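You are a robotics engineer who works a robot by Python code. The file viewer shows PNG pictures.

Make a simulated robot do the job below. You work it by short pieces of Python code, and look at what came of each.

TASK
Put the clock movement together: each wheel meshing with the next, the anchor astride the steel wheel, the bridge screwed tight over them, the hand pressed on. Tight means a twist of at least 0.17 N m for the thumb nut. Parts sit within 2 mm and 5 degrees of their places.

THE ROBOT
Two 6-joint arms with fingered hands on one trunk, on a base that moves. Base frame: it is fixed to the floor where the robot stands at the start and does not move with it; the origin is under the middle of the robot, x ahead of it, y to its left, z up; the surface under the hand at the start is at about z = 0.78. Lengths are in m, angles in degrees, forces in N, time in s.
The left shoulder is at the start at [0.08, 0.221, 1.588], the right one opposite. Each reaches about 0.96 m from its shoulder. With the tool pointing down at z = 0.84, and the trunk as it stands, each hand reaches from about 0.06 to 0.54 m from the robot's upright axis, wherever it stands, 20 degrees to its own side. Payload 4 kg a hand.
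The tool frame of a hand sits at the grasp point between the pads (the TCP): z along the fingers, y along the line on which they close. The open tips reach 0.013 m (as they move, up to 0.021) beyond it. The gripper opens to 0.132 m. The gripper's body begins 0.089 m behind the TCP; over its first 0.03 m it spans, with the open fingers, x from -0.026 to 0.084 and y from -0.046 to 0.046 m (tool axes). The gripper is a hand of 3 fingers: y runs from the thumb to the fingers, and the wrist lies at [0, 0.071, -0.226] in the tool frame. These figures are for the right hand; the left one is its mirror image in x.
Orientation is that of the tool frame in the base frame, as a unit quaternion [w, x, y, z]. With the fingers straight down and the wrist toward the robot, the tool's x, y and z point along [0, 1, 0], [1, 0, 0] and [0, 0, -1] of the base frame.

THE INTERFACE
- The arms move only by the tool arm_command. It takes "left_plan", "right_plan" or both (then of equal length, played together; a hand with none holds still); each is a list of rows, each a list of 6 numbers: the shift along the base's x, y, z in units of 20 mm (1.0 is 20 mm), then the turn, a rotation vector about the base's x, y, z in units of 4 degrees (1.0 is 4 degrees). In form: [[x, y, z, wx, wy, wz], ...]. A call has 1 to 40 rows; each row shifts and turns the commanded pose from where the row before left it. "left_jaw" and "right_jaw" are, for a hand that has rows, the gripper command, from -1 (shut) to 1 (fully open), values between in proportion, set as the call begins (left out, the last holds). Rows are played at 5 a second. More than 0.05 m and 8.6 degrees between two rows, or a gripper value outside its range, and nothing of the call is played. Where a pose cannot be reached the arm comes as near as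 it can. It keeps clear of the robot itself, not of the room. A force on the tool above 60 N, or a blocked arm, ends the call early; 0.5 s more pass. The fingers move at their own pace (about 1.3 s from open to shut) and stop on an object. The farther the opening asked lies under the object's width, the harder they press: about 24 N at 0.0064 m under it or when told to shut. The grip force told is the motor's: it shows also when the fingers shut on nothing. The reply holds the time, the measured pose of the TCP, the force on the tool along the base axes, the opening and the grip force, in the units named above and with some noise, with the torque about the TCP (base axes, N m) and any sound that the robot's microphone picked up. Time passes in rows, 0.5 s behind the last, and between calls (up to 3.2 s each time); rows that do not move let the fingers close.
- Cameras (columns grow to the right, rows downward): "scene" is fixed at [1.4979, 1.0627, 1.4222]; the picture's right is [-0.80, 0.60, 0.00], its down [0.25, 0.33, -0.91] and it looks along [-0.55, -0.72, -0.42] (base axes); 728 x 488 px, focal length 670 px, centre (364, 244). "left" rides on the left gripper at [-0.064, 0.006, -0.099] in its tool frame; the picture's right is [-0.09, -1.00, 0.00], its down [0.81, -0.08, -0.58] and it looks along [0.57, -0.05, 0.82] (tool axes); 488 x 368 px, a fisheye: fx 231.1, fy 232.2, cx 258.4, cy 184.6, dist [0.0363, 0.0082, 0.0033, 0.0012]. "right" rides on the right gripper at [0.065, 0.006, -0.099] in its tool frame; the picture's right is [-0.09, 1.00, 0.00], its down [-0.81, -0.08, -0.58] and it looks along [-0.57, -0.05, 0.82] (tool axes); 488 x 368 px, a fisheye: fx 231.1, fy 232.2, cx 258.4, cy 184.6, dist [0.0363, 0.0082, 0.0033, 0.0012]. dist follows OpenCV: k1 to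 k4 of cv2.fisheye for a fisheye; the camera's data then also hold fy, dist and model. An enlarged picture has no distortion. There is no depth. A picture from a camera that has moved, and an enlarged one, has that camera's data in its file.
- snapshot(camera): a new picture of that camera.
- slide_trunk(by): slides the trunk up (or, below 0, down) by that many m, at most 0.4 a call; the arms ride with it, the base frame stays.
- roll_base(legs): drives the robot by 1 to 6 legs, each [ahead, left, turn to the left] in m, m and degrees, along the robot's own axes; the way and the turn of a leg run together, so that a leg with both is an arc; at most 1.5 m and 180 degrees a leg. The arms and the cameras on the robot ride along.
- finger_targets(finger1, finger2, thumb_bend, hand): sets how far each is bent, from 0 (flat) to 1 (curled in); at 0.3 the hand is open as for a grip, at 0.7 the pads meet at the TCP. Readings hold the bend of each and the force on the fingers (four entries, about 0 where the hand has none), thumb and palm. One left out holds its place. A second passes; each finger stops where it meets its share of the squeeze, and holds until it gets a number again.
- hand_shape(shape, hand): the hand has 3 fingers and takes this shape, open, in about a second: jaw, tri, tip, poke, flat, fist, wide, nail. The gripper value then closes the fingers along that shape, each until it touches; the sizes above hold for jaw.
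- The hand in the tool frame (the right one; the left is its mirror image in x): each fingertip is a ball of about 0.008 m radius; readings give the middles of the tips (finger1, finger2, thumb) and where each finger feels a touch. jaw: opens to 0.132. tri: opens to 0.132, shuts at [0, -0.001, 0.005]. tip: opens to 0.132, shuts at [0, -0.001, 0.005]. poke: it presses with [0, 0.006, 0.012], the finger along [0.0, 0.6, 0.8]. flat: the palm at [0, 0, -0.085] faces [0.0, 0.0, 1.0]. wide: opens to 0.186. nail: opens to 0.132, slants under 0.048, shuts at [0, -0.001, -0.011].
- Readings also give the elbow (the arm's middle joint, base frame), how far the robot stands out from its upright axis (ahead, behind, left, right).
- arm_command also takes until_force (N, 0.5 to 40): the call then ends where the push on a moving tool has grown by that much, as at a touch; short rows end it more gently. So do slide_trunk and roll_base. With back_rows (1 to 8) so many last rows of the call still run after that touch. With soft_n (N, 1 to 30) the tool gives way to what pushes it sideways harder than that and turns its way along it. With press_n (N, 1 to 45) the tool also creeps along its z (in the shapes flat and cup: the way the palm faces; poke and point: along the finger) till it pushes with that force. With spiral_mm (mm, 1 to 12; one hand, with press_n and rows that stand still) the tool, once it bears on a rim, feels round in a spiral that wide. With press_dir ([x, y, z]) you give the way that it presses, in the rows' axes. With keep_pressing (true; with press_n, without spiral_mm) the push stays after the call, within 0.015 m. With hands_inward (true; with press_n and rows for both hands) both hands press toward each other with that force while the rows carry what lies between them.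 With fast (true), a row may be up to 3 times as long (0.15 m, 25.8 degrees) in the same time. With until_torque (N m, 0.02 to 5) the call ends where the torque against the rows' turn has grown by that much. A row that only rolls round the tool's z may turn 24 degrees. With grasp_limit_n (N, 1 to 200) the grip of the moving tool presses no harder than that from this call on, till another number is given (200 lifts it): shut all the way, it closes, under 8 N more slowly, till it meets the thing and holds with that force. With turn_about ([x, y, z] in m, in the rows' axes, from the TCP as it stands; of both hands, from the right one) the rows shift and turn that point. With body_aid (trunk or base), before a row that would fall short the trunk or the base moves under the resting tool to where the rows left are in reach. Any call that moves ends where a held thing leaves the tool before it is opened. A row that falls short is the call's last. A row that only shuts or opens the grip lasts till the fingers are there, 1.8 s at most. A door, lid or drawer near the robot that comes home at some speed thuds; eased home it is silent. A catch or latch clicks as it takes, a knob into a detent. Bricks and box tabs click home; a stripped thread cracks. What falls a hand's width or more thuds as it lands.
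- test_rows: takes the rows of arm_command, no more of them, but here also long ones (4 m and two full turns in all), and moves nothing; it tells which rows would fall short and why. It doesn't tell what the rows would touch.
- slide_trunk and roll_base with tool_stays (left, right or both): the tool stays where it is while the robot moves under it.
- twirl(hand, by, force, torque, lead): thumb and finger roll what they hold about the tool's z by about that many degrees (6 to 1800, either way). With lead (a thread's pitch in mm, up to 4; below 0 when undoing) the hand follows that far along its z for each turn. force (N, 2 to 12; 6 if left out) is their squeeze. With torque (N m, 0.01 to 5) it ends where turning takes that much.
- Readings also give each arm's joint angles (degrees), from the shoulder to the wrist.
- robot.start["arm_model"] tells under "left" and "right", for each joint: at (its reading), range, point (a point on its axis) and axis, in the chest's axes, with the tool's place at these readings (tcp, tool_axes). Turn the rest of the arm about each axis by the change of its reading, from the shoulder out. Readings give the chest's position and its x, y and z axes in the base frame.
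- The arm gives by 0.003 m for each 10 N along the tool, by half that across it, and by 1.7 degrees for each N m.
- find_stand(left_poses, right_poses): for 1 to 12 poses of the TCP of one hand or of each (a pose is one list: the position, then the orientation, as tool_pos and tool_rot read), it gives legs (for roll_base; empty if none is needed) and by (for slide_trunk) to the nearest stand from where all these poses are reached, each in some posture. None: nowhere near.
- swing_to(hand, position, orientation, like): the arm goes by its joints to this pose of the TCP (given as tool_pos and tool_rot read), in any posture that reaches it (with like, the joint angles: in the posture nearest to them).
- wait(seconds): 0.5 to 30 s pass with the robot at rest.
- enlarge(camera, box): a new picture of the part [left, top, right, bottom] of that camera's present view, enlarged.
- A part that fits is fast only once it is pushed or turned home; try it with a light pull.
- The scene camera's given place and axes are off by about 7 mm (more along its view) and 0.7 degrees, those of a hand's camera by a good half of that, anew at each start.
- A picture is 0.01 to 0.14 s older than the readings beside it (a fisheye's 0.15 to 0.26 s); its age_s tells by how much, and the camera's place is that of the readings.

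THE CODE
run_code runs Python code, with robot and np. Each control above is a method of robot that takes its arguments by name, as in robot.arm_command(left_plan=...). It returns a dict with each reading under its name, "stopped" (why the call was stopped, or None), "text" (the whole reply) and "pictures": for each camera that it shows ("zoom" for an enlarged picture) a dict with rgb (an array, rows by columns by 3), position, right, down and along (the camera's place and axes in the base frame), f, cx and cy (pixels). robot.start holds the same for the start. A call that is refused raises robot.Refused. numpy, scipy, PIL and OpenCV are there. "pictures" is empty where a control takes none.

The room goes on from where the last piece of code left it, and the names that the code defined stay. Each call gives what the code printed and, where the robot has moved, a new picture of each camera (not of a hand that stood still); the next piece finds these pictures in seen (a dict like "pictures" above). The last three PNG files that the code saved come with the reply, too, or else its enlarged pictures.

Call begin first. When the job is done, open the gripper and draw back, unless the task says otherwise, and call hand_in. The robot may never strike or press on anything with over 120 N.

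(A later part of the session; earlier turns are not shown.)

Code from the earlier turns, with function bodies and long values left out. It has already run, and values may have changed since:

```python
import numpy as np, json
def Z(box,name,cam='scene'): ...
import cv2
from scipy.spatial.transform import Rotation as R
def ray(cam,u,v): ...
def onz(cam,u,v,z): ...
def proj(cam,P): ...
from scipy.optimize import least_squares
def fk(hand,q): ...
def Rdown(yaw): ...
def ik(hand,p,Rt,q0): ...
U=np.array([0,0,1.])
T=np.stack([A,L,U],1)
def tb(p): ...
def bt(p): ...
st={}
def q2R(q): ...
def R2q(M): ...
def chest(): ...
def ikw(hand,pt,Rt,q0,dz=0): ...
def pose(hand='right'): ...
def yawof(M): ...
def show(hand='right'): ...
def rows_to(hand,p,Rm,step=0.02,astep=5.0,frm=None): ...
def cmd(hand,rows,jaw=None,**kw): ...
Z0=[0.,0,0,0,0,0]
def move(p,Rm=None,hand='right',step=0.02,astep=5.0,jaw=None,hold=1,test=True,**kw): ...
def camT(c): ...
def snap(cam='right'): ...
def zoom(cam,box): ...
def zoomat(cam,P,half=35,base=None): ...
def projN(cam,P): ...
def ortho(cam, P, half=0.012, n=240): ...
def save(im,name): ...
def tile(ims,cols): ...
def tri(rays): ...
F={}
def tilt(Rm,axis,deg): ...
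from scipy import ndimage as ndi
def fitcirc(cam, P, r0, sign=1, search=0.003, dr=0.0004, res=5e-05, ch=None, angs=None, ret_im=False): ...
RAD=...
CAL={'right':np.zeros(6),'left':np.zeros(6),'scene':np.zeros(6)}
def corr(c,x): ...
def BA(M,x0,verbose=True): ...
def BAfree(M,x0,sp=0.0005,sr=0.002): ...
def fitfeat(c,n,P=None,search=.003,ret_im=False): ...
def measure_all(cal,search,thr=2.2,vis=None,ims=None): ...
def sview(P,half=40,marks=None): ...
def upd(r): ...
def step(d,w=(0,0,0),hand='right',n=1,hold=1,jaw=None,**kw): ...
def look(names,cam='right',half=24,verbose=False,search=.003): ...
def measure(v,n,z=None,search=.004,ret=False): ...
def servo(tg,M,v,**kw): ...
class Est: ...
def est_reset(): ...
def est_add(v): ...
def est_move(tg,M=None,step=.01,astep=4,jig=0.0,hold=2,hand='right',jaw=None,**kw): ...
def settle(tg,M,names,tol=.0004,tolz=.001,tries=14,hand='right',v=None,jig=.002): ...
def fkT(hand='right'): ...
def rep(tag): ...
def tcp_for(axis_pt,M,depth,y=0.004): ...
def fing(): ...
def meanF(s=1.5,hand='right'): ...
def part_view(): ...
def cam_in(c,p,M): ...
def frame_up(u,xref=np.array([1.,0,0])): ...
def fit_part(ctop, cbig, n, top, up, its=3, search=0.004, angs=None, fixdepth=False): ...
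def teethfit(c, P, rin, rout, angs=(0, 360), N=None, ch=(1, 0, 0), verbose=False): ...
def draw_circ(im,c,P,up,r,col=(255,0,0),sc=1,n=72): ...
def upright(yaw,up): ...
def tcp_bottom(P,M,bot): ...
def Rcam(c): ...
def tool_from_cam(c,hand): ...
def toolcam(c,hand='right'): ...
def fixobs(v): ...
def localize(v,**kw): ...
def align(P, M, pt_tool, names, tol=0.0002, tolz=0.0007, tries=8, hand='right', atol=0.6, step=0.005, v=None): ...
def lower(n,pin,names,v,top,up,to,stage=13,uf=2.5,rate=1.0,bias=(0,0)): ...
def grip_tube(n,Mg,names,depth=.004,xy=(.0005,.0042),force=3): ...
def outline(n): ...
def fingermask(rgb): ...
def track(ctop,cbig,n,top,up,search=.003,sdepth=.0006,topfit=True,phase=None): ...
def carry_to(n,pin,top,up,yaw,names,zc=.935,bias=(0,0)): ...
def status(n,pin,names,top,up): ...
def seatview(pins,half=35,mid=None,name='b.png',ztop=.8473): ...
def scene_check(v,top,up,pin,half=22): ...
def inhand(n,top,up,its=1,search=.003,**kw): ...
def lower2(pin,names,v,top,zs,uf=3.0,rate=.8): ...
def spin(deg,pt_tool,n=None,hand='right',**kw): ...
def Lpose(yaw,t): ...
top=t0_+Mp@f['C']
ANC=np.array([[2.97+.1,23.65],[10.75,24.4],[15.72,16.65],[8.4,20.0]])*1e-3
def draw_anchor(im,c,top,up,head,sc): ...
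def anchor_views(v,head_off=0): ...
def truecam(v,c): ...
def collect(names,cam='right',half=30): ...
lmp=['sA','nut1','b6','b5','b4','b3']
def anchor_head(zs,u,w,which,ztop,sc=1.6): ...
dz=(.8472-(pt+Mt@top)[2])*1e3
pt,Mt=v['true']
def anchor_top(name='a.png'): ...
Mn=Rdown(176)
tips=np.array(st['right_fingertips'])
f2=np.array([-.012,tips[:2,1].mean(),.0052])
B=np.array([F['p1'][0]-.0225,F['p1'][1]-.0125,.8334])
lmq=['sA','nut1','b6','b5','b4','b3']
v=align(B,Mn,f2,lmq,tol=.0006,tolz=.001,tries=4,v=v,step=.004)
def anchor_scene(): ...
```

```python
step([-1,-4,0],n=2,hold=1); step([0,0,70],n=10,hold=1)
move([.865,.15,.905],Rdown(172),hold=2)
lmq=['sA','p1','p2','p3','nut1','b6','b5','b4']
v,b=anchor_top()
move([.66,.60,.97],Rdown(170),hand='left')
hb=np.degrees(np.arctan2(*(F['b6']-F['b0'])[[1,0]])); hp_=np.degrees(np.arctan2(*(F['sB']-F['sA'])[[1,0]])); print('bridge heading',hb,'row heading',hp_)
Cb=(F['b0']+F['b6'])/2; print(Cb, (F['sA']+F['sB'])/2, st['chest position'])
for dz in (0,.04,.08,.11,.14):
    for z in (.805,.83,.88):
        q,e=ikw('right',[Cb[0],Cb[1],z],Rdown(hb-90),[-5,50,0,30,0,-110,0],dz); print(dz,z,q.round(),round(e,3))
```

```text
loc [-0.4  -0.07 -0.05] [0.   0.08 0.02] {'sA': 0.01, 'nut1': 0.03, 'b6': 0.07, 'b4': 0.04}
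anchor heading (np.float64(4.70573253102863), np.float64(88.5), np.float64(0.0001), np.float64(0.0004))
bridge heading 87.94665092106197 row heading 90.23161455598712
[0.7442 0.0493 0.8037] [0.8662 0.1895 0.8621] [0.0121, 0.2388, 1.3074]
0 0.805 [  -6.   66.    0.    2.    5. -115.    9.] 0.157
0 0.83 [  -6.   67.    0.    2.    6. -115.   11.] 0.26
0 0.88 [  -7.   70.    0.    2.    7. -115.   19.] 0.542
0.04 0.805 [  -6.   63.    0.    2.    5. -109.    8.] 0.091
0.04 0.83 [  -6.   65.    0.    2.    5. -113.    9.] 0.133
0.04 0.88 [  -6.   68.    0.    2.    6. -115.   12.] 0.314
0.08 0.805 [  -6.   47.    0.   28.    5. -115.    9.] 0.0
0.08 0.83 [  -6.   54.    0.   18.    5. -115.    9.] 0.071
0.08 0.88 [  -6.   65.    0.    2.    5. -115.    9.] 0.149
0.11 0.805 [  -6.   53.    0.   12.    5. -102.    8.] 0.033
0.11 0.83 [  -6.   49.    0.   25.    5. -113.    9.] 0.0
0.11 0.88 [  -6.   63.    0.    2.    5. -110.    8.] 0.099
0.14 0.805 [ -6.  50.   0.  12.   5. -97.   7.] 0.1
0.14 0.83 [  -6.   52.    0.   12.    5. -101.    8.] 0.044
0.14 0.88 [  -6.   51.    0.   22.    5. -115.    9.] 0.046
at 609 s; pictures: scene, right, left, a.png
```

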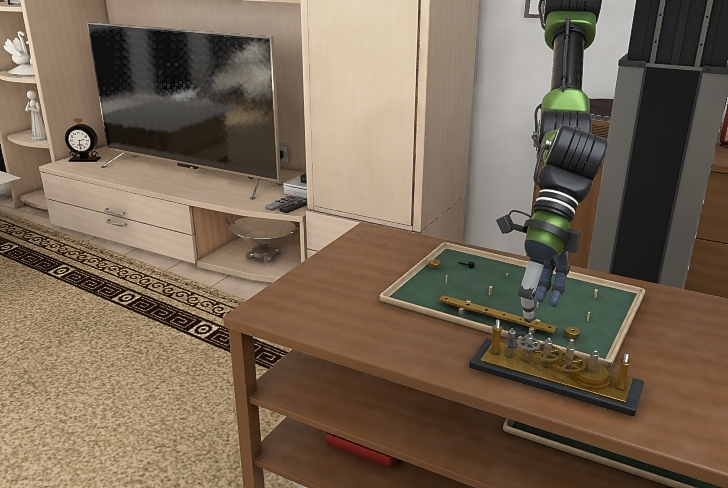

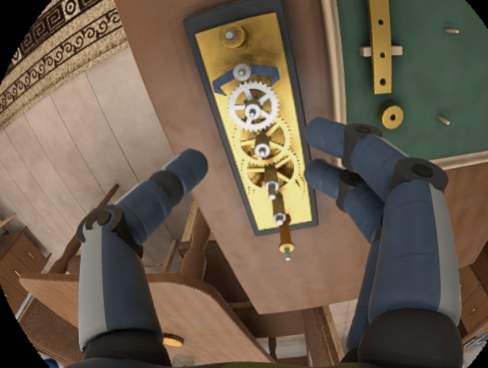

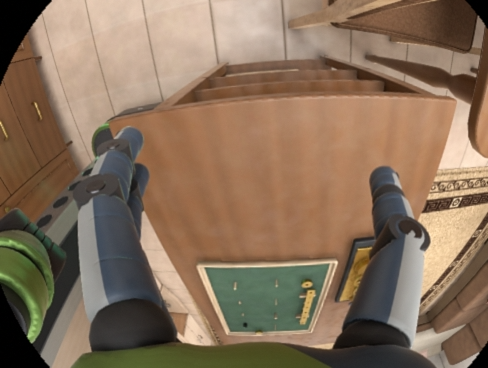

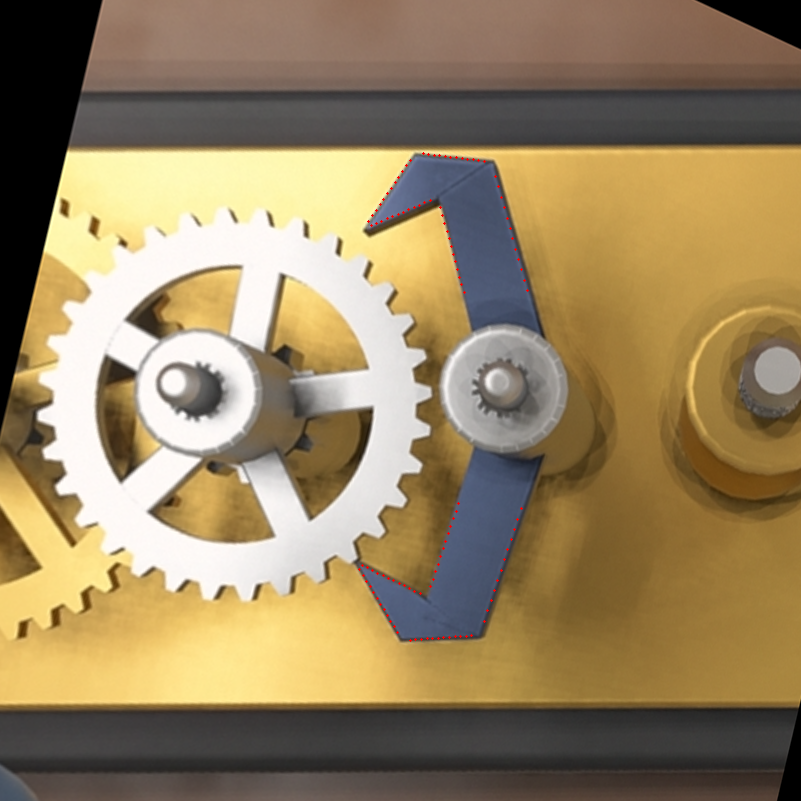

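```python
PEG=dict(gA=(.6624,.1045,.8057),gT=(.6657,.1992,.8057),gC=(.5706,.1927,.8057),gX=(.6597,.0097,.8057),gS=(.6558,-.0849,.8057))
for k,p in PEG.items(): F[k]=np.array(p)
PV=[]
for p,y in(([.83,.19,.91],175),([.72,.19,.90],178),([.70,.08,.90],172),([.72,.0,.90],160)):
    move(p,Rdown(y),jaw=1,hold=2)
    known=['sA','sB','nut1','nut2','b6','b5','b4','b3','b2','b1','b0']
    v=collect(known+list(PEG),half=20); localize(v,names=known); PV.append(v)
ims=[]
for v in PV:
    for k in PEG: ims.append(ortho(truecam(v,v['z'][k]),F[k],.007,200) if k in v['z'] else np.zeros((200,200,3),np.uint8))
save(tile(ims,5),'a.png')
z=truecam(v,zoomat('right',Cb+[.01,0,0],60,corr(v['base'],CAL['right']))); save(ortho(z,Cb+[.01,0,0],.04,801),'b.png')
```

```text
loc [ 0.69 -0.55 -0.82] [-0.01 -0.07 -0.03] {'sB': 0.0, 'nut1': 0.01, 'b6': 0.05, 'b5': 0.05}
loc [0.7  0.3  1.15] [-0.02 -0.04 -0.02] {'sA': 0.01, 'nut1': 0.05, 'b6': 0.05}
loc [ 0.58 -0.21  0.4 ] [ 0.05 -0.18  0.1 ] {'sA': 0.06, 'sB': 0.06, 'nut1': 0.06, 'b6': 0.05, 'b5': 0.01, 'b4': 0.02, 'b3': 0.05, 'b2': 0.05, 'b1': 0.07}
loc [-0.29  2.09 -0.18] [0.1  0.01 0.27] {'sA': 0.02, 'nut1': 0.03, 'b6': 0.03, 'b5': 0.02, 'b4': 0.01, 'b3': 0.03, 'b2': 0.03, 'b1': 0.06, 'b0': 0.04}
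at 616 s; pictures: scene, right, a.png, b.png
```

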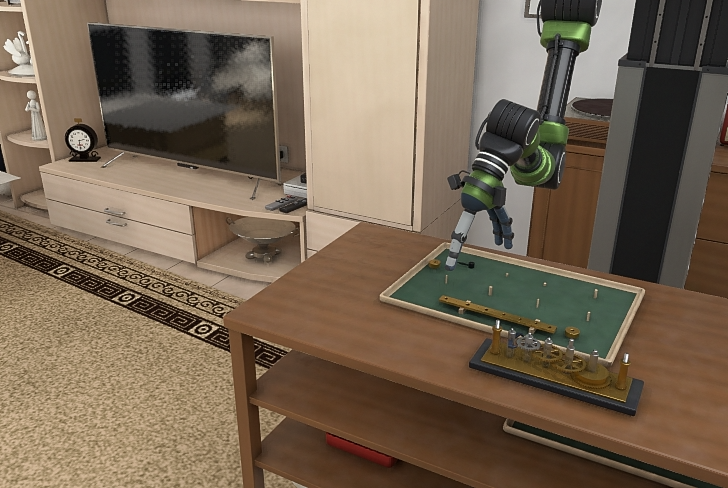

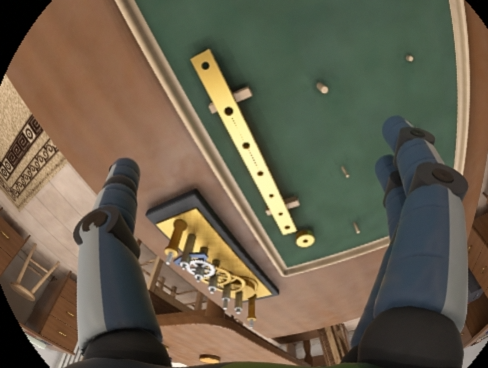

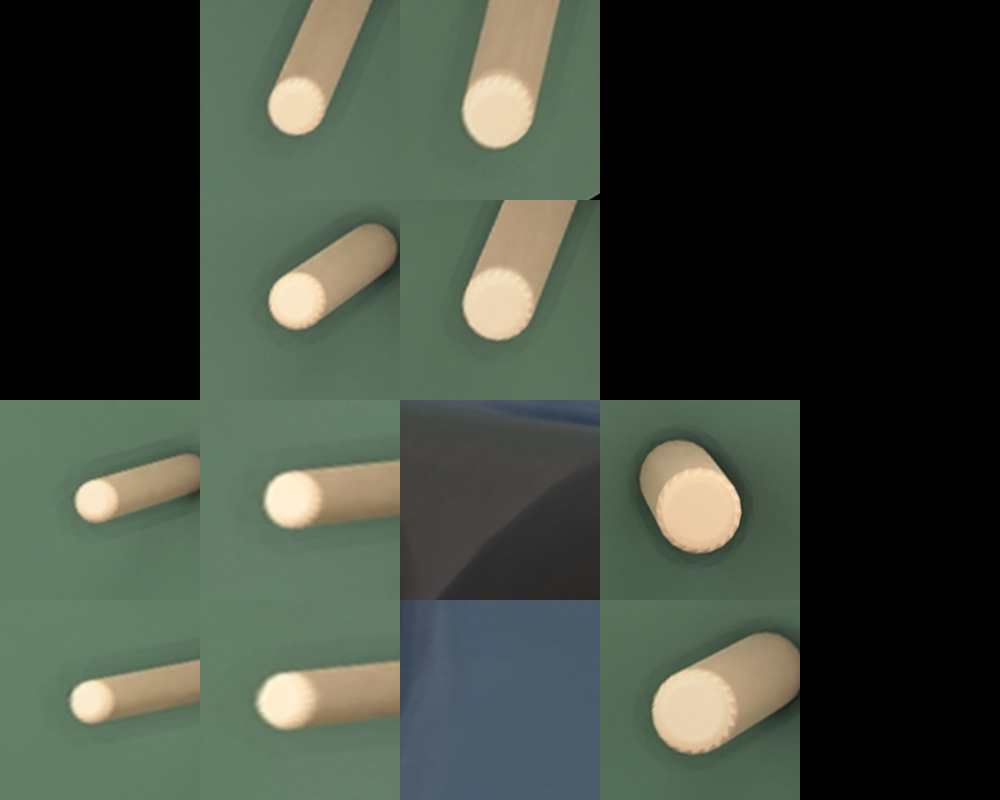

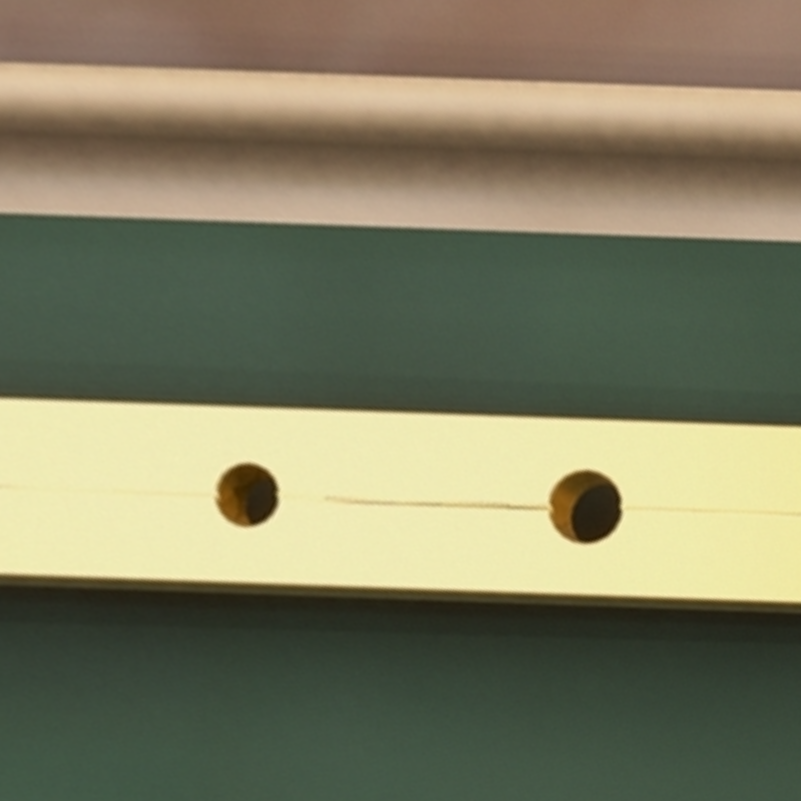

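```python
RAD.update(gA=.0015,gT=.002,gC=.0025,gX=.003,gS=.0015)
_ff=fitfeat
def fitfeat(c,n,P=None,search=.003,ret_im=False):
    if n[0]=='g': return fitcirc(c,F[n] if P is None else P,RAD[n],-1,search=search,dr=.00026,ret_im=ret_im)
    return _ff(c,n,P,search,ret_im)
for k in PEG:
    rays=[]
    for v in PV:
        if k in v['z']:
            c=truecam(v,v['z'][k]); f=fitfeat(c,k,search=.002)
            if f['score']>2.1: rays.append(ray(c,*proj(c,f['C']))); print(k,f['C'],round(f['r']*1e3,2),round(f['score'],1),f['med'])
    if len(rays)>1: F[k],e=tri(rays); print('  ->',F[k],np.array(e)*1e3)
for k in('third','center','steel','anchor'): RAD.pop(k,None)
def Rb(yaw,t=1.8):  # tilt about tool x so that the three balls are level
    return Rdown(yaw)@R.from_rotvec([-np.radians(t),0,0]).as_matrix()
Mb=Rb(hb-90); print(Mb, (Mb@np.array([0,.017,.0052]))[2],(Mb@np.array([0,-.017,.004]))[2])
for dz in (.06,.07,.08,.09,.10,.11,.12):
    q,e=ikw('right',[Cb[0],Cb[1],.806],Mb,[-5,50,0,30,0,-110,0],dz); print(dz,q.round(),round(e,3))
print(robot.find_stand(right_poses=[list(bt([Cb[0],Cb[1],.806]))+R2q(T@Mb)])['text'])
```

```text
gA [0.6623 0.1047 0.8057] 1.49 3.8 1.4111978839691748e-05
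gA [0.6623 0.1051 0.8057] 1.49 3.6 1.578085010907672e-05
  -> [0.6624 0.1044 0.8065] [0.0062 0.0062]
gT [0.6653 0.1994 0.8057] 2.0 3.8 1.7653444192754066e-05
gT [0.6656 0.1994 0.8057] 1.99 3.9 1.3238391079866088e-05
gT [0.6657 0.1997 0.8057] 1.97 3.5 2.4890319897397577e-05
gT [0.6656 0.2001 0.8057] 1.98 3.2 3.9390245655990145e-05
  -> [0.6658 0.1992 0.8064] [0.0268 0.0241 0.0603 0.0601]
gC [0.5698 0.1928 0.8057] 2.51 3.4 2.8515337492676584e-05
gC [0.5703 0.1928 0.8057] 2.5 3.7 1.3003432719944262e-05
  -> [0.571  0.1925 0.8066] [0.0183 0.0183]
gX [0.659  0.0098 0.8057] 2.99 4.1 1.660463413276377e-05
gX [0.6589 0.0101 0.8057] 2.98 3.6 1.484530546985471e-05
  -> [0.659  0.0099 0.8064] [0.0234 0.0234]
[[ 0.0358  0.9989  0.0314]
 [ 0.9994 -0.0358 -0.0011]
 [ 0.      0.0314 -0.9995]] -0.004663451209573623 -0.0045320091457911075
0.06 [  -6.   52.    0.   21.    5. -115.    9.] 0.083
0.07 [  -6.   49.    0.   26.    5. -115.    9.] 0.054
0.08 [  -6.   46.    0.   31.    5. -115.    9.] 0.016
0.09 [  -6.   46.    0.   30.    5. -113.    9.] 0.0
0.1 [  -6.   48.    0.   23.    5. -109.    9.] 0.0
0.11 [  -6.   53.    0.   12.    5. -102.    8.] 0.007
0.12 [  -6.   52.    0.   12.    5. -100.    8.] 0.029
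legs: None
by: None
at 616 s; pictures: scene
```

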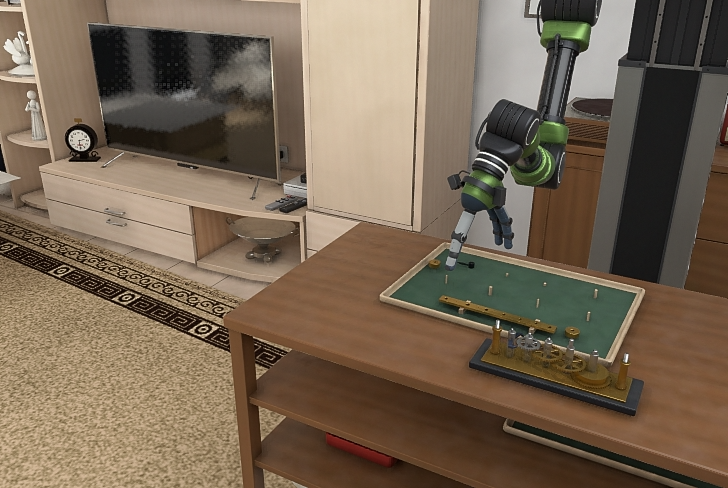

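```python
move([.68,.05,.90],Rdown(150),jaw=-0.5)
upd(robot.slide_trunk(by=0.26)); show(); print(st['chest position'])
Mb=Rb(hb-90,3.5)
cz=st['chest position'][2]; zrel=.806-(1.3074+.093)
for a in(.70,.72,.735,.744):
    for z in(-.02,-.01,0,.01):
        q,e=ikw('right',[a,Cb[1],cz+zrel+z],Mb,[-5,50,0,30,0,-110,0]); print(a,round(cz+zrel+z,3),q.round(),round(e,3))
```

```text
right t 621.1 pos [0.6802 0.0515 1.159 ] yaw 150.12 z [-0.0025  0.0013 -1.    ] F [-0.2 -0.4 -0.3] M [-0.01  0.03  0.04] gap 0.032 grip 0.0 stop None
[0.0113, 0.2392, 1.5658]
0.7 0.951 [  -7.   39.    0.   36.    5. -115.   10.] 0.121
0.7 0.961 [  -7.   45.    0.   27.    5. -115.   10.] 0.167
0.7 0.971 [  -7.   49.    0.   21.    5. -115.   10.] 0.199
0.7 0.981 [  -7.   52.    0.   16.    5. -115.    9.] 0.225
0.72 0.951 [  -6.   37.    0.   42.    5. -115.    9.] 0.0
0.72 0.961 [  -6.   40.    0.   37.    5. -115.   10.] 0.062
0.72 0.971 [  -6.   45.    0.   30.    5. -115.   10.] 0.112
0.72 0.981 [  -6.   49.    0.   23.    5. -115.    9.] 0.148
0.735 0.951 [  -6.   42.    0.   33.    5. -111.    9.] 0.0
0.735 0.961 [  -6.   41.    0.   37.    5. -114.    9.] 0.0
0.735 0.971 [  -6.   42.    0.   36.    5. -115.    9.] 0.03
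0.735 0.981 [  -6.   46.    0.   30.    5. -115.    9.] 0.078
0.744 0.951 [  -6.   47.    0.   24.    5. -107.    8.] 0.0
0.744 0.961 [  -6.   44.    0.   31.    5. -111.    9.] 0.0
0.744 0.971 [  -6.   43.    0.   35.    5. -114.    9.] 0.0
0.744 0.981 [  -6.   44.    0.   34.    5. -115.    9.] 0.029
at 621 s; pictures: scene, right, left
```

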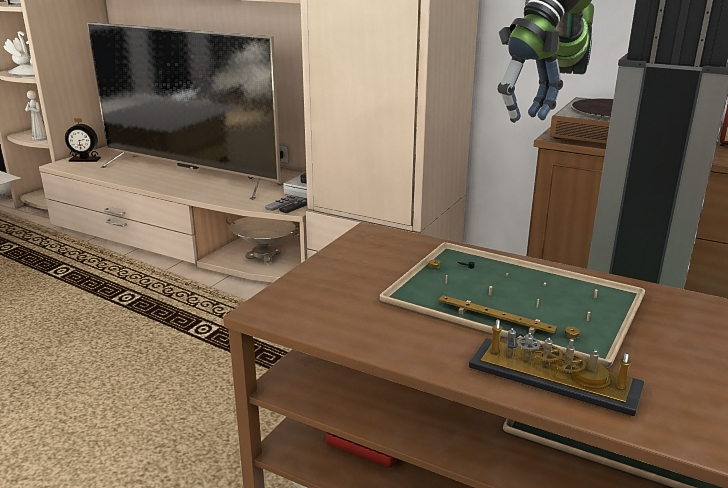

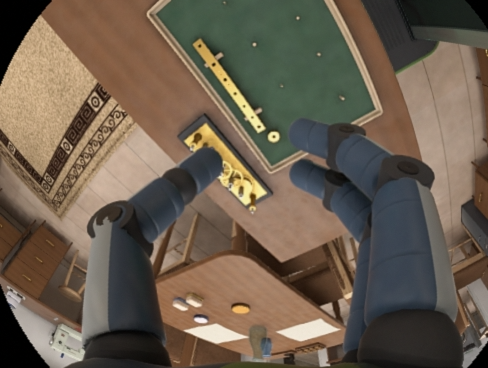

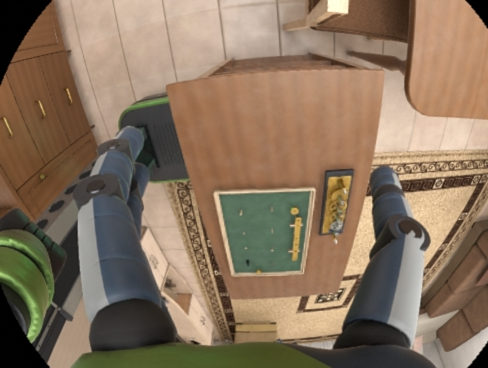

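```python
zt=.962
q=st['right_joint angles']
for yaw in (178,150,120,90,70,50,35,20,10,-2):
    for a in (.744,):
        q,e=ikw('right',[a,Cb[1],zt],Rb(yaw,3.5),q); print(yaw,a,q.round(),round(e,3))
rows=rows_to('right',[.744,Cb[1],zt],Rb(150,3.5)); print(robot.test_rows(right_plan=rows)['text'][:200])
move([.744,Cb[1],zt],Rb(150,3.5))
rows=[[0,0,0,0,0,-(150-(hb-90))/30/4]]*30; print(robot.test_rows(right_plan=rows)['text'][:400])
```

```text
178 0.744 [  -8.   18.    0.   74.   -8.  -56. -168.] 0.0
150 0.744 [ -11.   20.    0.   71.  -26.  -64. -133.] 0.0
120 0.744 [ -13.   25.    0.   64.  -36.  -79. -103.] 0.0
90 0.744 [-13.  31.   0.  54. -36. -94. -77.] 0.0
70 0.744 [ -12.   35.    0.   47.  -32. -102.  -59.] 0.0
50 0.744 [ -11.   39.    0.   40.  -24. -107.  -40.] 0.0
35 0.744 [  -9.   42.    0.   35.  -16. -110.  -26.] 0.0
20 0.744 [  -8.   44.    0.   31.   -8. -111.  -12.] 0.0
10 0.744 [  -7.   44.    0.   30.   -2. -111.   -3.] 0.0
-2 0.744 [  -6.   44.    0.   31.    5. -111.    9.] 0.0
every row is in reach
right fingertips at the last pose, as now bent (base frame): [[0.634, 0.341, 0.959], [0.637, 0.365, 0.958], [0.686, 0.347, 0.957]]
every row is in reach
right fingertips at the last pose, as now bent (base frame): [[0.679, 0.371, 0.959], [0.688, 0.348, 0.958], [0.637, 0.341, 0.957]]
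at 624 s; pictures: scene, right
```

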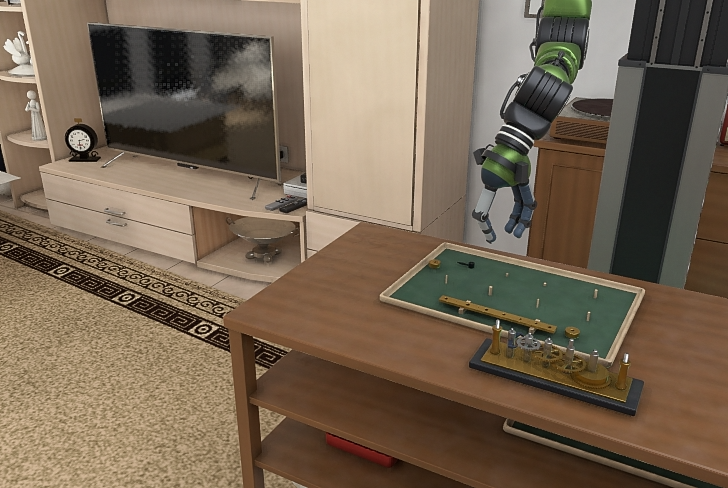

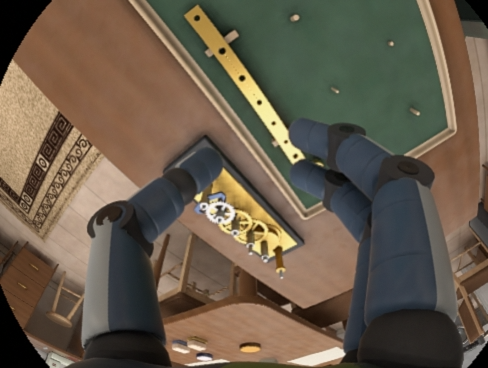

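```python
cmd('right',rows+[Z0]); show(); print(st['right_joint angles'],st['chest position'])
upd(robot.slide_trunk(by=-0.115)); show(); print(st['right_joint angles'],st['chest position'])
upd(robot.wait(seconds=1))
lmb=['b0','b1','b2','b3','b4','gX','gA','nut2']
v=look(lmb,verbose=True,search=.004); pt,Mt=v['true']; print(pt,yawof(Mt),Mt[:,2])
save(v['base']['rgb'],'a.png')
```

```text
right t 630.6 pos [0.7461 0.048  0.9623] yaw 0.23 z [ 0.061   0.0015 -0.9981] F [-0.7  0.3  0.1] M [0.02 0.01 0.03] gap 0.032 grip 0.0 stop None
[-5.0, 51.9, 0.0, 14.4, 3.1, -102.5, 4.8] [0.0121, 0.2393, 1.5683]
right t 632.7 pos [0.7449 0.0497 0.8485] yaw 0.23 z [ 0.061   0.0015 -0.9981] F [-0.8  0.2 -0.3] M [ 0.01 -0.02  0.03] gap 0.032 grip 0.1 stop None
[-5.1, 51.9, 0.0, 14.5, 3.1, -102.7, 4.8] [0.0132, 0.2387, 1.4525]
loc [0.73 0.76 0.55] [-0.14  0.15  0.05] {'b0': 0.04, 'b1': 0.03, 'b2': 0.07, 'b3': 0.13, 'b4': 0.09, 'gA': 0.05}
[0.7454 0.0484 0.8485] 0.2606742851770245 [ 0.0576 -0.0027 -0.9983]
at 634 s; pictures: scene, right, left, a.png
```

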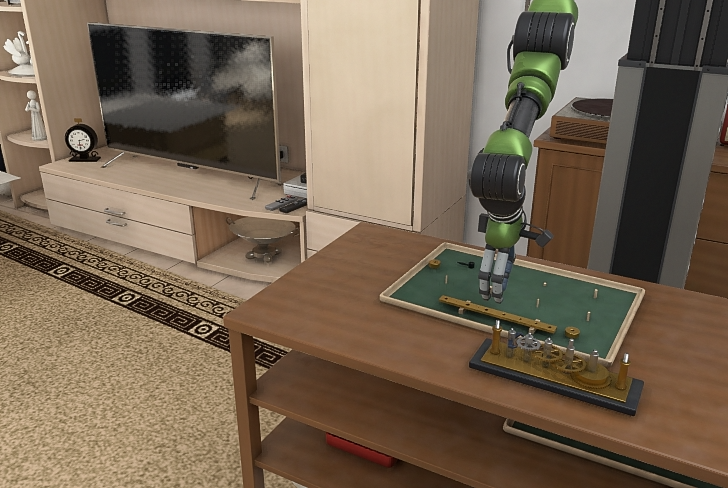

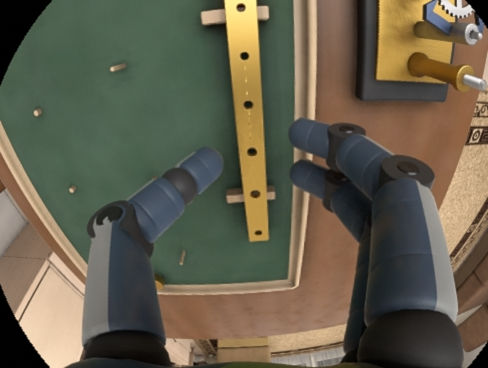

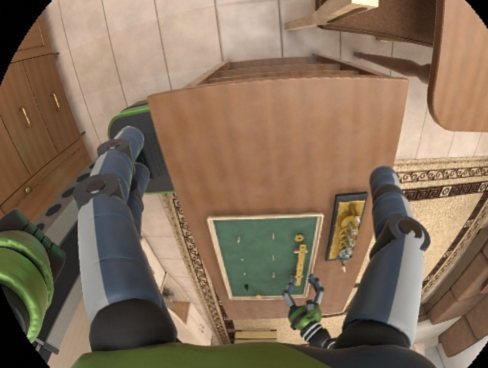

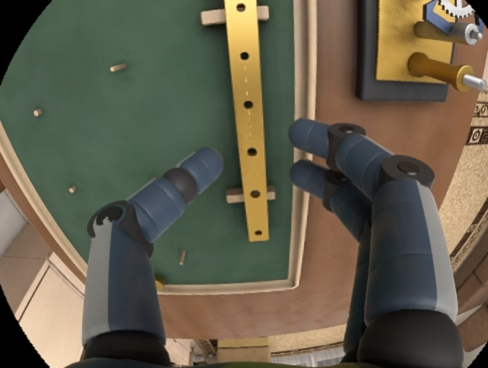

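```python
gp=np.array([0,-.0003,.0046]); G=np.array([Cb[0],Cb[1],.8017])
Mb=Rb(hb-90,3.0)
v=align(np.r_[G[:2],(pt+Mt@gp)[2]+.009],Mb,gp,lmb,tol=.0005,tolz=.002,tries=6,v=v,atol=.5); print(st['right_joint angles'])
cmd('right',[Z0]*4,jaw=-0.62); fing()
pt,Mt=v['true']; dz=G[2]+.012-(pt+Mt@gp)[2]
upd(robot.slide_trunk(by=float(dz))); upd(robot.wait(seconds=1))
v=look(lmb,verbose=True); pt,Mt=v['true']; print((pt+Mt@gp-G)*1e3,yawof(Mt),st['right_joint angles'])
save(sview(G,30)['rgb'],'b.png')
```

```text
align 0 err [ 1.23 -0.9  -9.  ] ang [-0.18 -0.3   2.3 ] n 8
 align 1 err [-2.75  0.29  0.8 ] ang [ 0.27 -0.12 -0.04] n 8
 align 2 err [-0.64  0.33  0.43] ang [ 0.3  -0.04 -0.03] n 8
 align 3 err [ 0.49 -0.11  0.56] ang [ 0.31 -0.05 -0.06] n 8
[-4.8, 47.9, 0.0, 24.4, 4.9, -108.9, 7.1]
gap 0.0253 grip 0.1 tips [[12.5, 20.5, 4.6], [-11.5, 19.6, 5.4], [-0.4, -22.3, 4.5]] F [0.0, 0.0, 0.0, 0.0, 0.1, 0.1] touch [[6.7, 5.9, 6.2], [-5.3, 4.8, 4.2], [1.2, -1.0, 4.4]]
loc [-1.17  0.22  1.26] [-0.12  0.11  0.06] {'b0': 0.04, 'b1': 0.05, 'b2': 0.03, 'b3': 0.05, 'b4': 0.07, 'gA': 0.18}
[ 0.2974 -0.6111 12.0377] -2.159179315723696 [-4.7, 48.0, 0.0, 24.1, 4.8, -108.7, 7.0]
at 640 s; pictures: scene, right, left, b.png
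```

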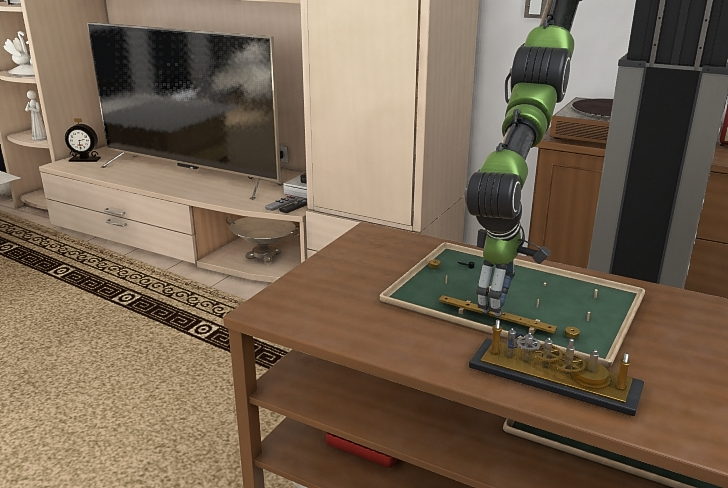

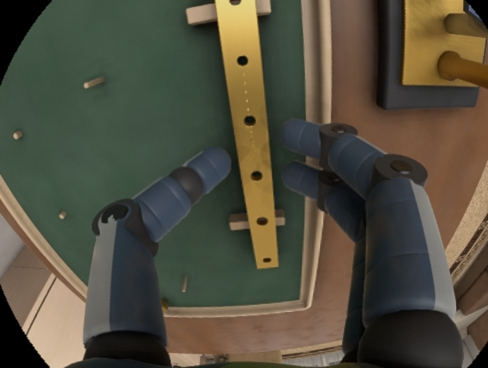

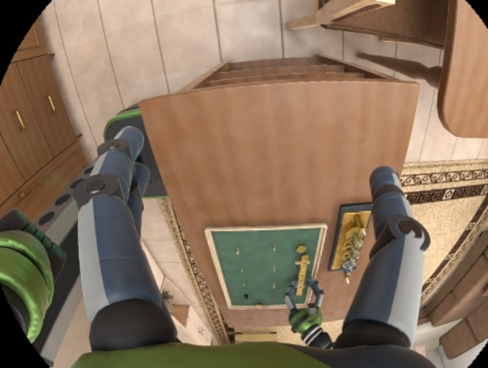

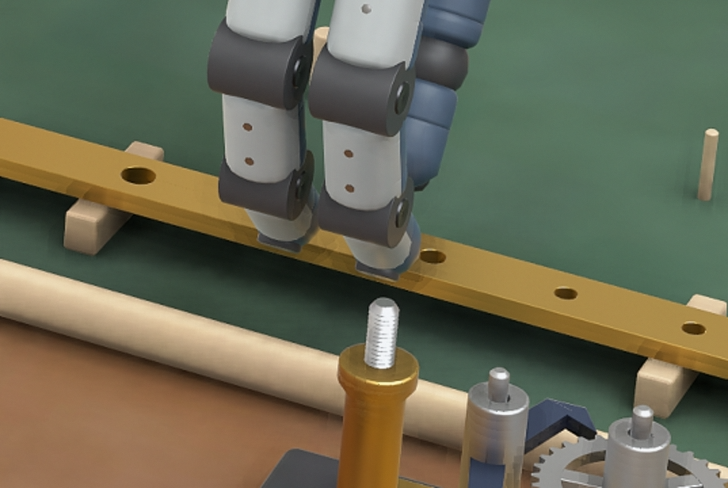

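```python
r=upd(robot.slide_trunk(by=-0.0122,until_force=4)); print(r['stopped']); print(meanF(1))
v=look(lmb[:5]+['gX'],verbose=True); pt,Mt=v['true']; e=(pt+Mt@gp-G)*1e3; print(e)
if abs(e[2])>.7:
    upd(robot.slide_trunk(by=float(-e[2]/1e3-.0002),until_force=4)); print(meanF(1)); v=look(lmb[:5]+['gX']); pt,Mt=v['true']; e=(pt+Mt@gp-G)*1e3; print(e)
cmd('right',[Z0]*10,jaw=-1,grasp_limit_n=6); fing()
cmd('right',[Z0]*6,jaw=-1,grasp_limit_n=14); fing(); print(meanF(1))
save(zoom('right',[180,80,340,240])['rgb'],'a.png'); save(sview(G,30)['rgb'],'b.png')
```

```text
None
[0.2389 0.0681 0.41  ]
loc [-0.65  1.48  0.76] [-0.07  0.    0.05] {'b0': 0.02, 'b1': 0.05, 'b2': 0.03, 'b3': 0.03, 'b4': 0.03}
[ 0.7854 -0.468  -0.1098]
gap 0.0154 grip 6.4 tips [[11.9, 13.8, 5.9], [-12.2, 14.8, 4.7], [0.4, -15.7, 3.6]] F [2.9, 2.0, 0.0, 0.0, 5.4, 0.0] touch [[11.2, 7.4, 6.4], [-12.2, 8.5, 6.4], [0.2, -10.0, 5.0]]
gap 0.0154 grip 13.9 tips [[11.9, 13.8, 5.9], [-11.6, 14.1, 5.6], [0.1, -15.2, 2.4]] F [6.0, 5.4, 0.0, 0.0, 11.8, 0.1] touch [[10.3, 7.7, 6.7], [-12.1, 9.8, 5.8], [-0.2, -10.7, 5.9]]
[-0.501  -0.1147  1.13  ]
at 648 s; pictures: scene, right, left, a.png, b.png
```

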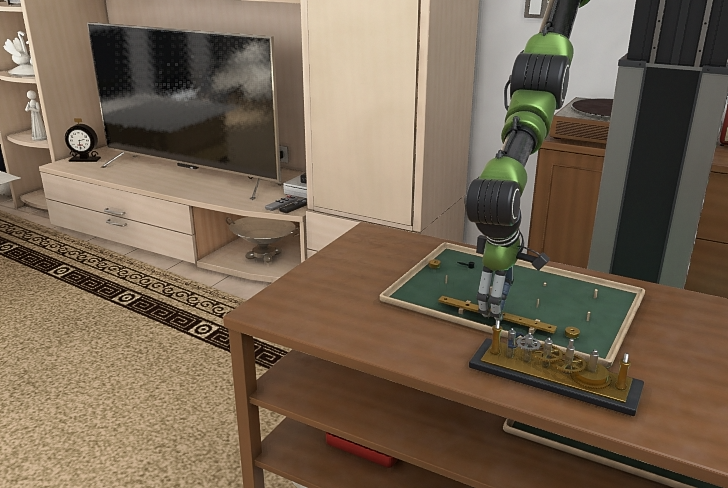

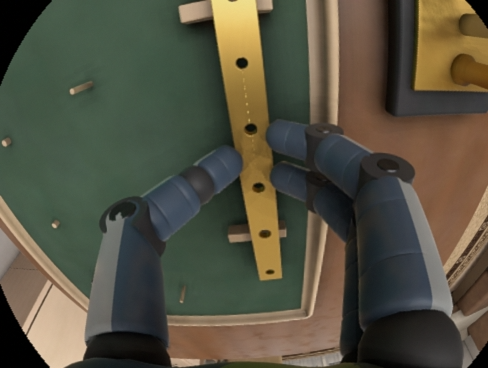

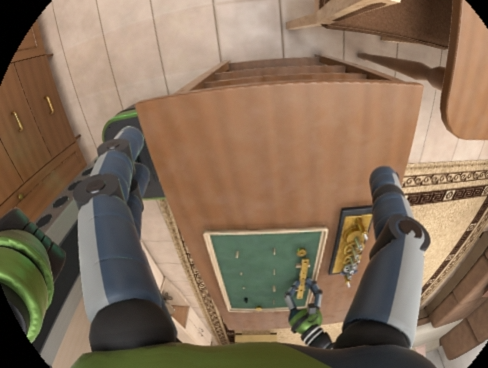

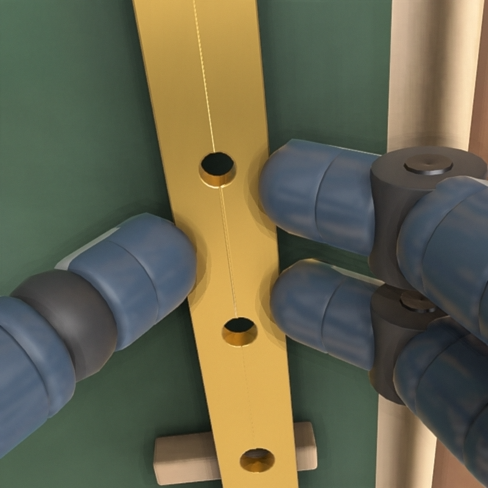

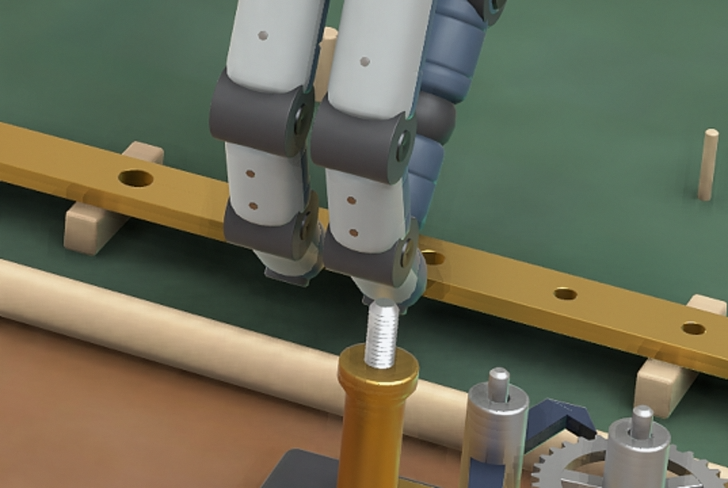

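```python
def bridge_pose(v=None,guess=None,names=('b0','b1','b2','b3','b4','b5'),search=.003,verbose=True):
    # pose of the bridge in the tool frame: centre of top face, unit vector b0->b6; roll held at the guess
    c0,ex,up=guess; S={k:(F0[k]-Cb0)@EX0 for k in F0}
    base=toolcam(snap()); rays={}
    for k in names:
        P=c0+ex*S[k]; z=zoomat('right',P,22,base)
        if z is None: continue
        c=toolcam(z); Mp=frame_up(up,ex); cc=cam_in(c,P,Mp); f=fitcirc(cc,np.zeros(3),RADB[k],1,search=search)
        if f['score']>2.2 and f['med']<1e-4: rays[k]=ray(c,*proj(c,P+Mp@f['C']))
    ey=np.cross(up,ex)
    def un(x):
        e=ex+ey*x[3]+up*x[4]; return c0+x[:3],e/np.linalg.norm(e)
    def f(x):
        c,e=un(x); out=[]
        for k,(o,d) in rays.items(): q=c+e*S[k]-o; out.append((q-d*(q@d))/5e-5)
        return np.concatenate(out+[x[:3]/.003,x[3:]/.05])
    s=least_squares(f,np.zeros(5),x_scale=.001,loss='soft_l1',f_scale=2); c,e=un(s.x); u=up-e*(up@e); u/=np.linalg.norm(u)
    if verbose: print('bridge centre',(c*1e3).round(2),'ex',e.round(4),dict(zip(rays,(np.linalg.norm(s.fun[:-5].reshape(-1,3),axis=1)*.05).round(2).tolist())))
    return c,e,u
F0={k:F[k].copy() for k in('b0','b1','b2','b3','b4','b5','b6')}; RADB={k:RAD[k] for k in F0}; Cb0=Cb.copy(); EX0=(F0['b6']-F0['b0'])/np.linalg.norm(F0['b6']-F0['b0'])
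pt,Mt=v['true']; BP=(Mt.T@(Cb0-pt),Mt.T@EX0,Mt.T@U); print(BP)
BP=bridge_pose(guess=BP)
upd(robot.slide_trunk(by=0.005)); print(meanF(1.5)); fing()
BP=bridge_pose(guess=BP)
save(zoom('right',[180,80,340,240])['rgb'],'a.png'); save(sview(G,55)['rgb'],'b.png')
```

```text
(array([ 0.0004, -0.001 ,  0.0024]), array([ 1.    , -0.0026,  0.0061]), array([ 0.0047,  0.0516, -0.9987]))
bridge centre [ 0.43 -0.08  2.8 ] ex [ 0.9999 -0.0135  0.0049] {'b0': 0.01, 'b1': 0.04, 'b2': 0.03, 'b3': 0.04, 'b4': 0.03}
[ 0.0994 -0.0227 -0.68  ]
gap 0.0121 grip 14.0 tips [[12.3, 9.6, 3.5], [-12.2, 9.8, 3.8], [0.1, -10.5, 1.2]] F [4.8, 3.1, 0.1, 0.0, 8.0, 0.0] touch [[12.0, 8.5, 11.8], [-13.1, 8.0, 11.6], [3.6, -10.2, 12.4]]
bridge centre [ 0.38 -0.72  7.31] ex [0.9999 0.0051 0.0138] {'b3': 0.0, 'b4': 0.0}
at 651 s; pictures: scene, right, left, a.png, b.png
```

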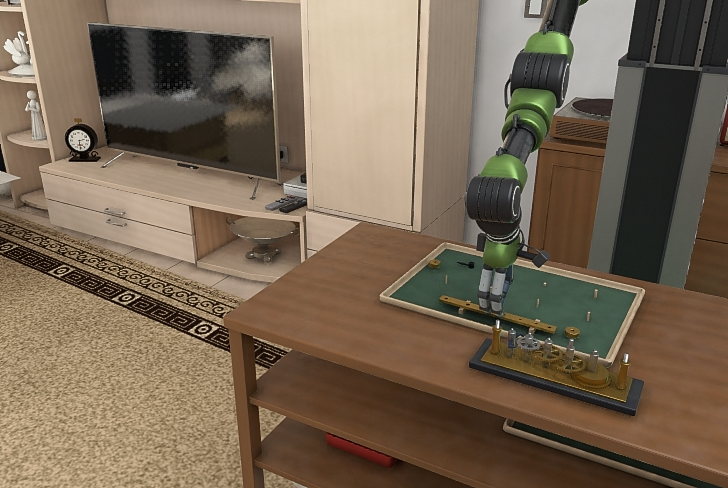

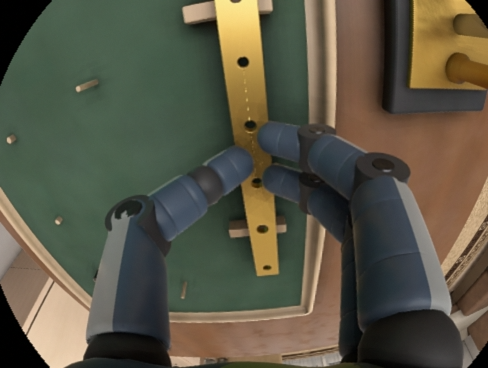

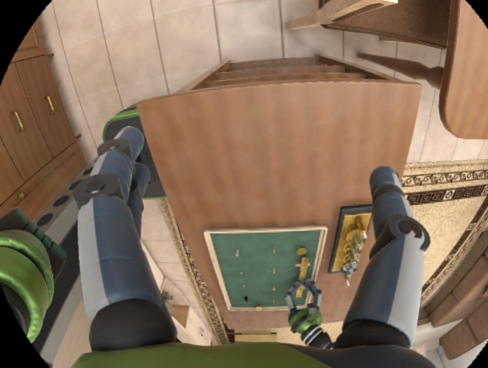

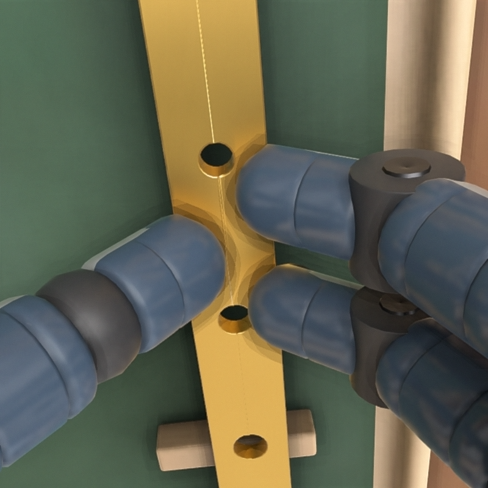

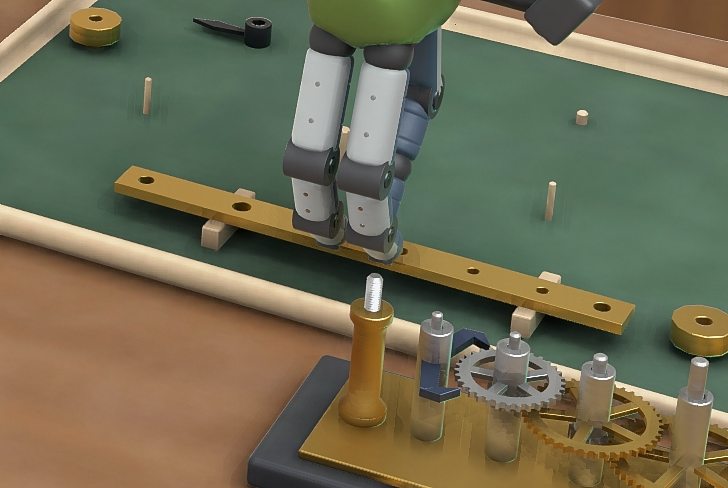

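```python
cmd('right',[Z0]*5,jaw=-0.62,grasp_limit_n=200); fing(); print(meanF(1))
def bridge_in_map(v,BP):
    pt,Mt=v['true']; return pt+Mt@BP[0],Mt@BP[1],Mt@BP[2]
lmg=['gA','gX','gS','nut2','sA']
v=look(lmg,verbose=True,search=.004); pt,Mt=v['true']
BP=bridge_pose(guess=(Mt.T@(Cb0-pt),Mt.T@EX0,Mt.T@U)); c,e,u=bridge_in_map(v,BP); print(c,np.degrees(np.arctan2(e[1],e[0])),e[2])
# check the fingertip height against the map with the scene camera
z=sview(pt+[0,0,.005],22); im=cv2.resize(z['rgb'],None,fx=1.5,fy=1.5,interpolation=cv2.INTER_CUBIC)
def ball(im,z,P,col,sc):
    d=P-z['position']; draw_circ(im,z,P,d,.008,col,sc,36)
for t in([.012,.0205,.0052],[-.012,.0205,.0052]):
    ball(im,z,pt+Mt@np.array(t),(255,0,0),1.5); ball(im,z,pt+Mt@(np.array(t)-[0,0,.0037]),(0,255,255),1.5)
save(im,'b.png')
```

```text
gap 0.0249 grip 0.0 tips [[12.6, 20.4, 4.4], [-11.8, 20.0, 5.1], [-0.3, -22.4, 3.8]] F [0.1, 0.0, 0.0, 0.0, 0.0, 0.1] touch [[12.0, 8.5, 11.8], [-13.1, 8.0, 11.6], [3.6, -10.2, 12.4]]
[ 0.0493 -0.1099 -0.33  ]
loc [-0.28  1.33  0.62] [0.16 0.02 0.18] {'gA': 0.02, 'gS': 0.01}
bridge centre [ 0.4  -0.67  7.65] ex [1.     0.0037 0.0056] {'b0': 0.01, 'b1': 0.02, 'b2': 0.04, 'b3': 0.04, 'b4': 0.05}
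[0.7441 0.0493 0.8032] 87.752043892043 0.0026757460105680817
at 653 s; pictures: scene, right, b.png
```

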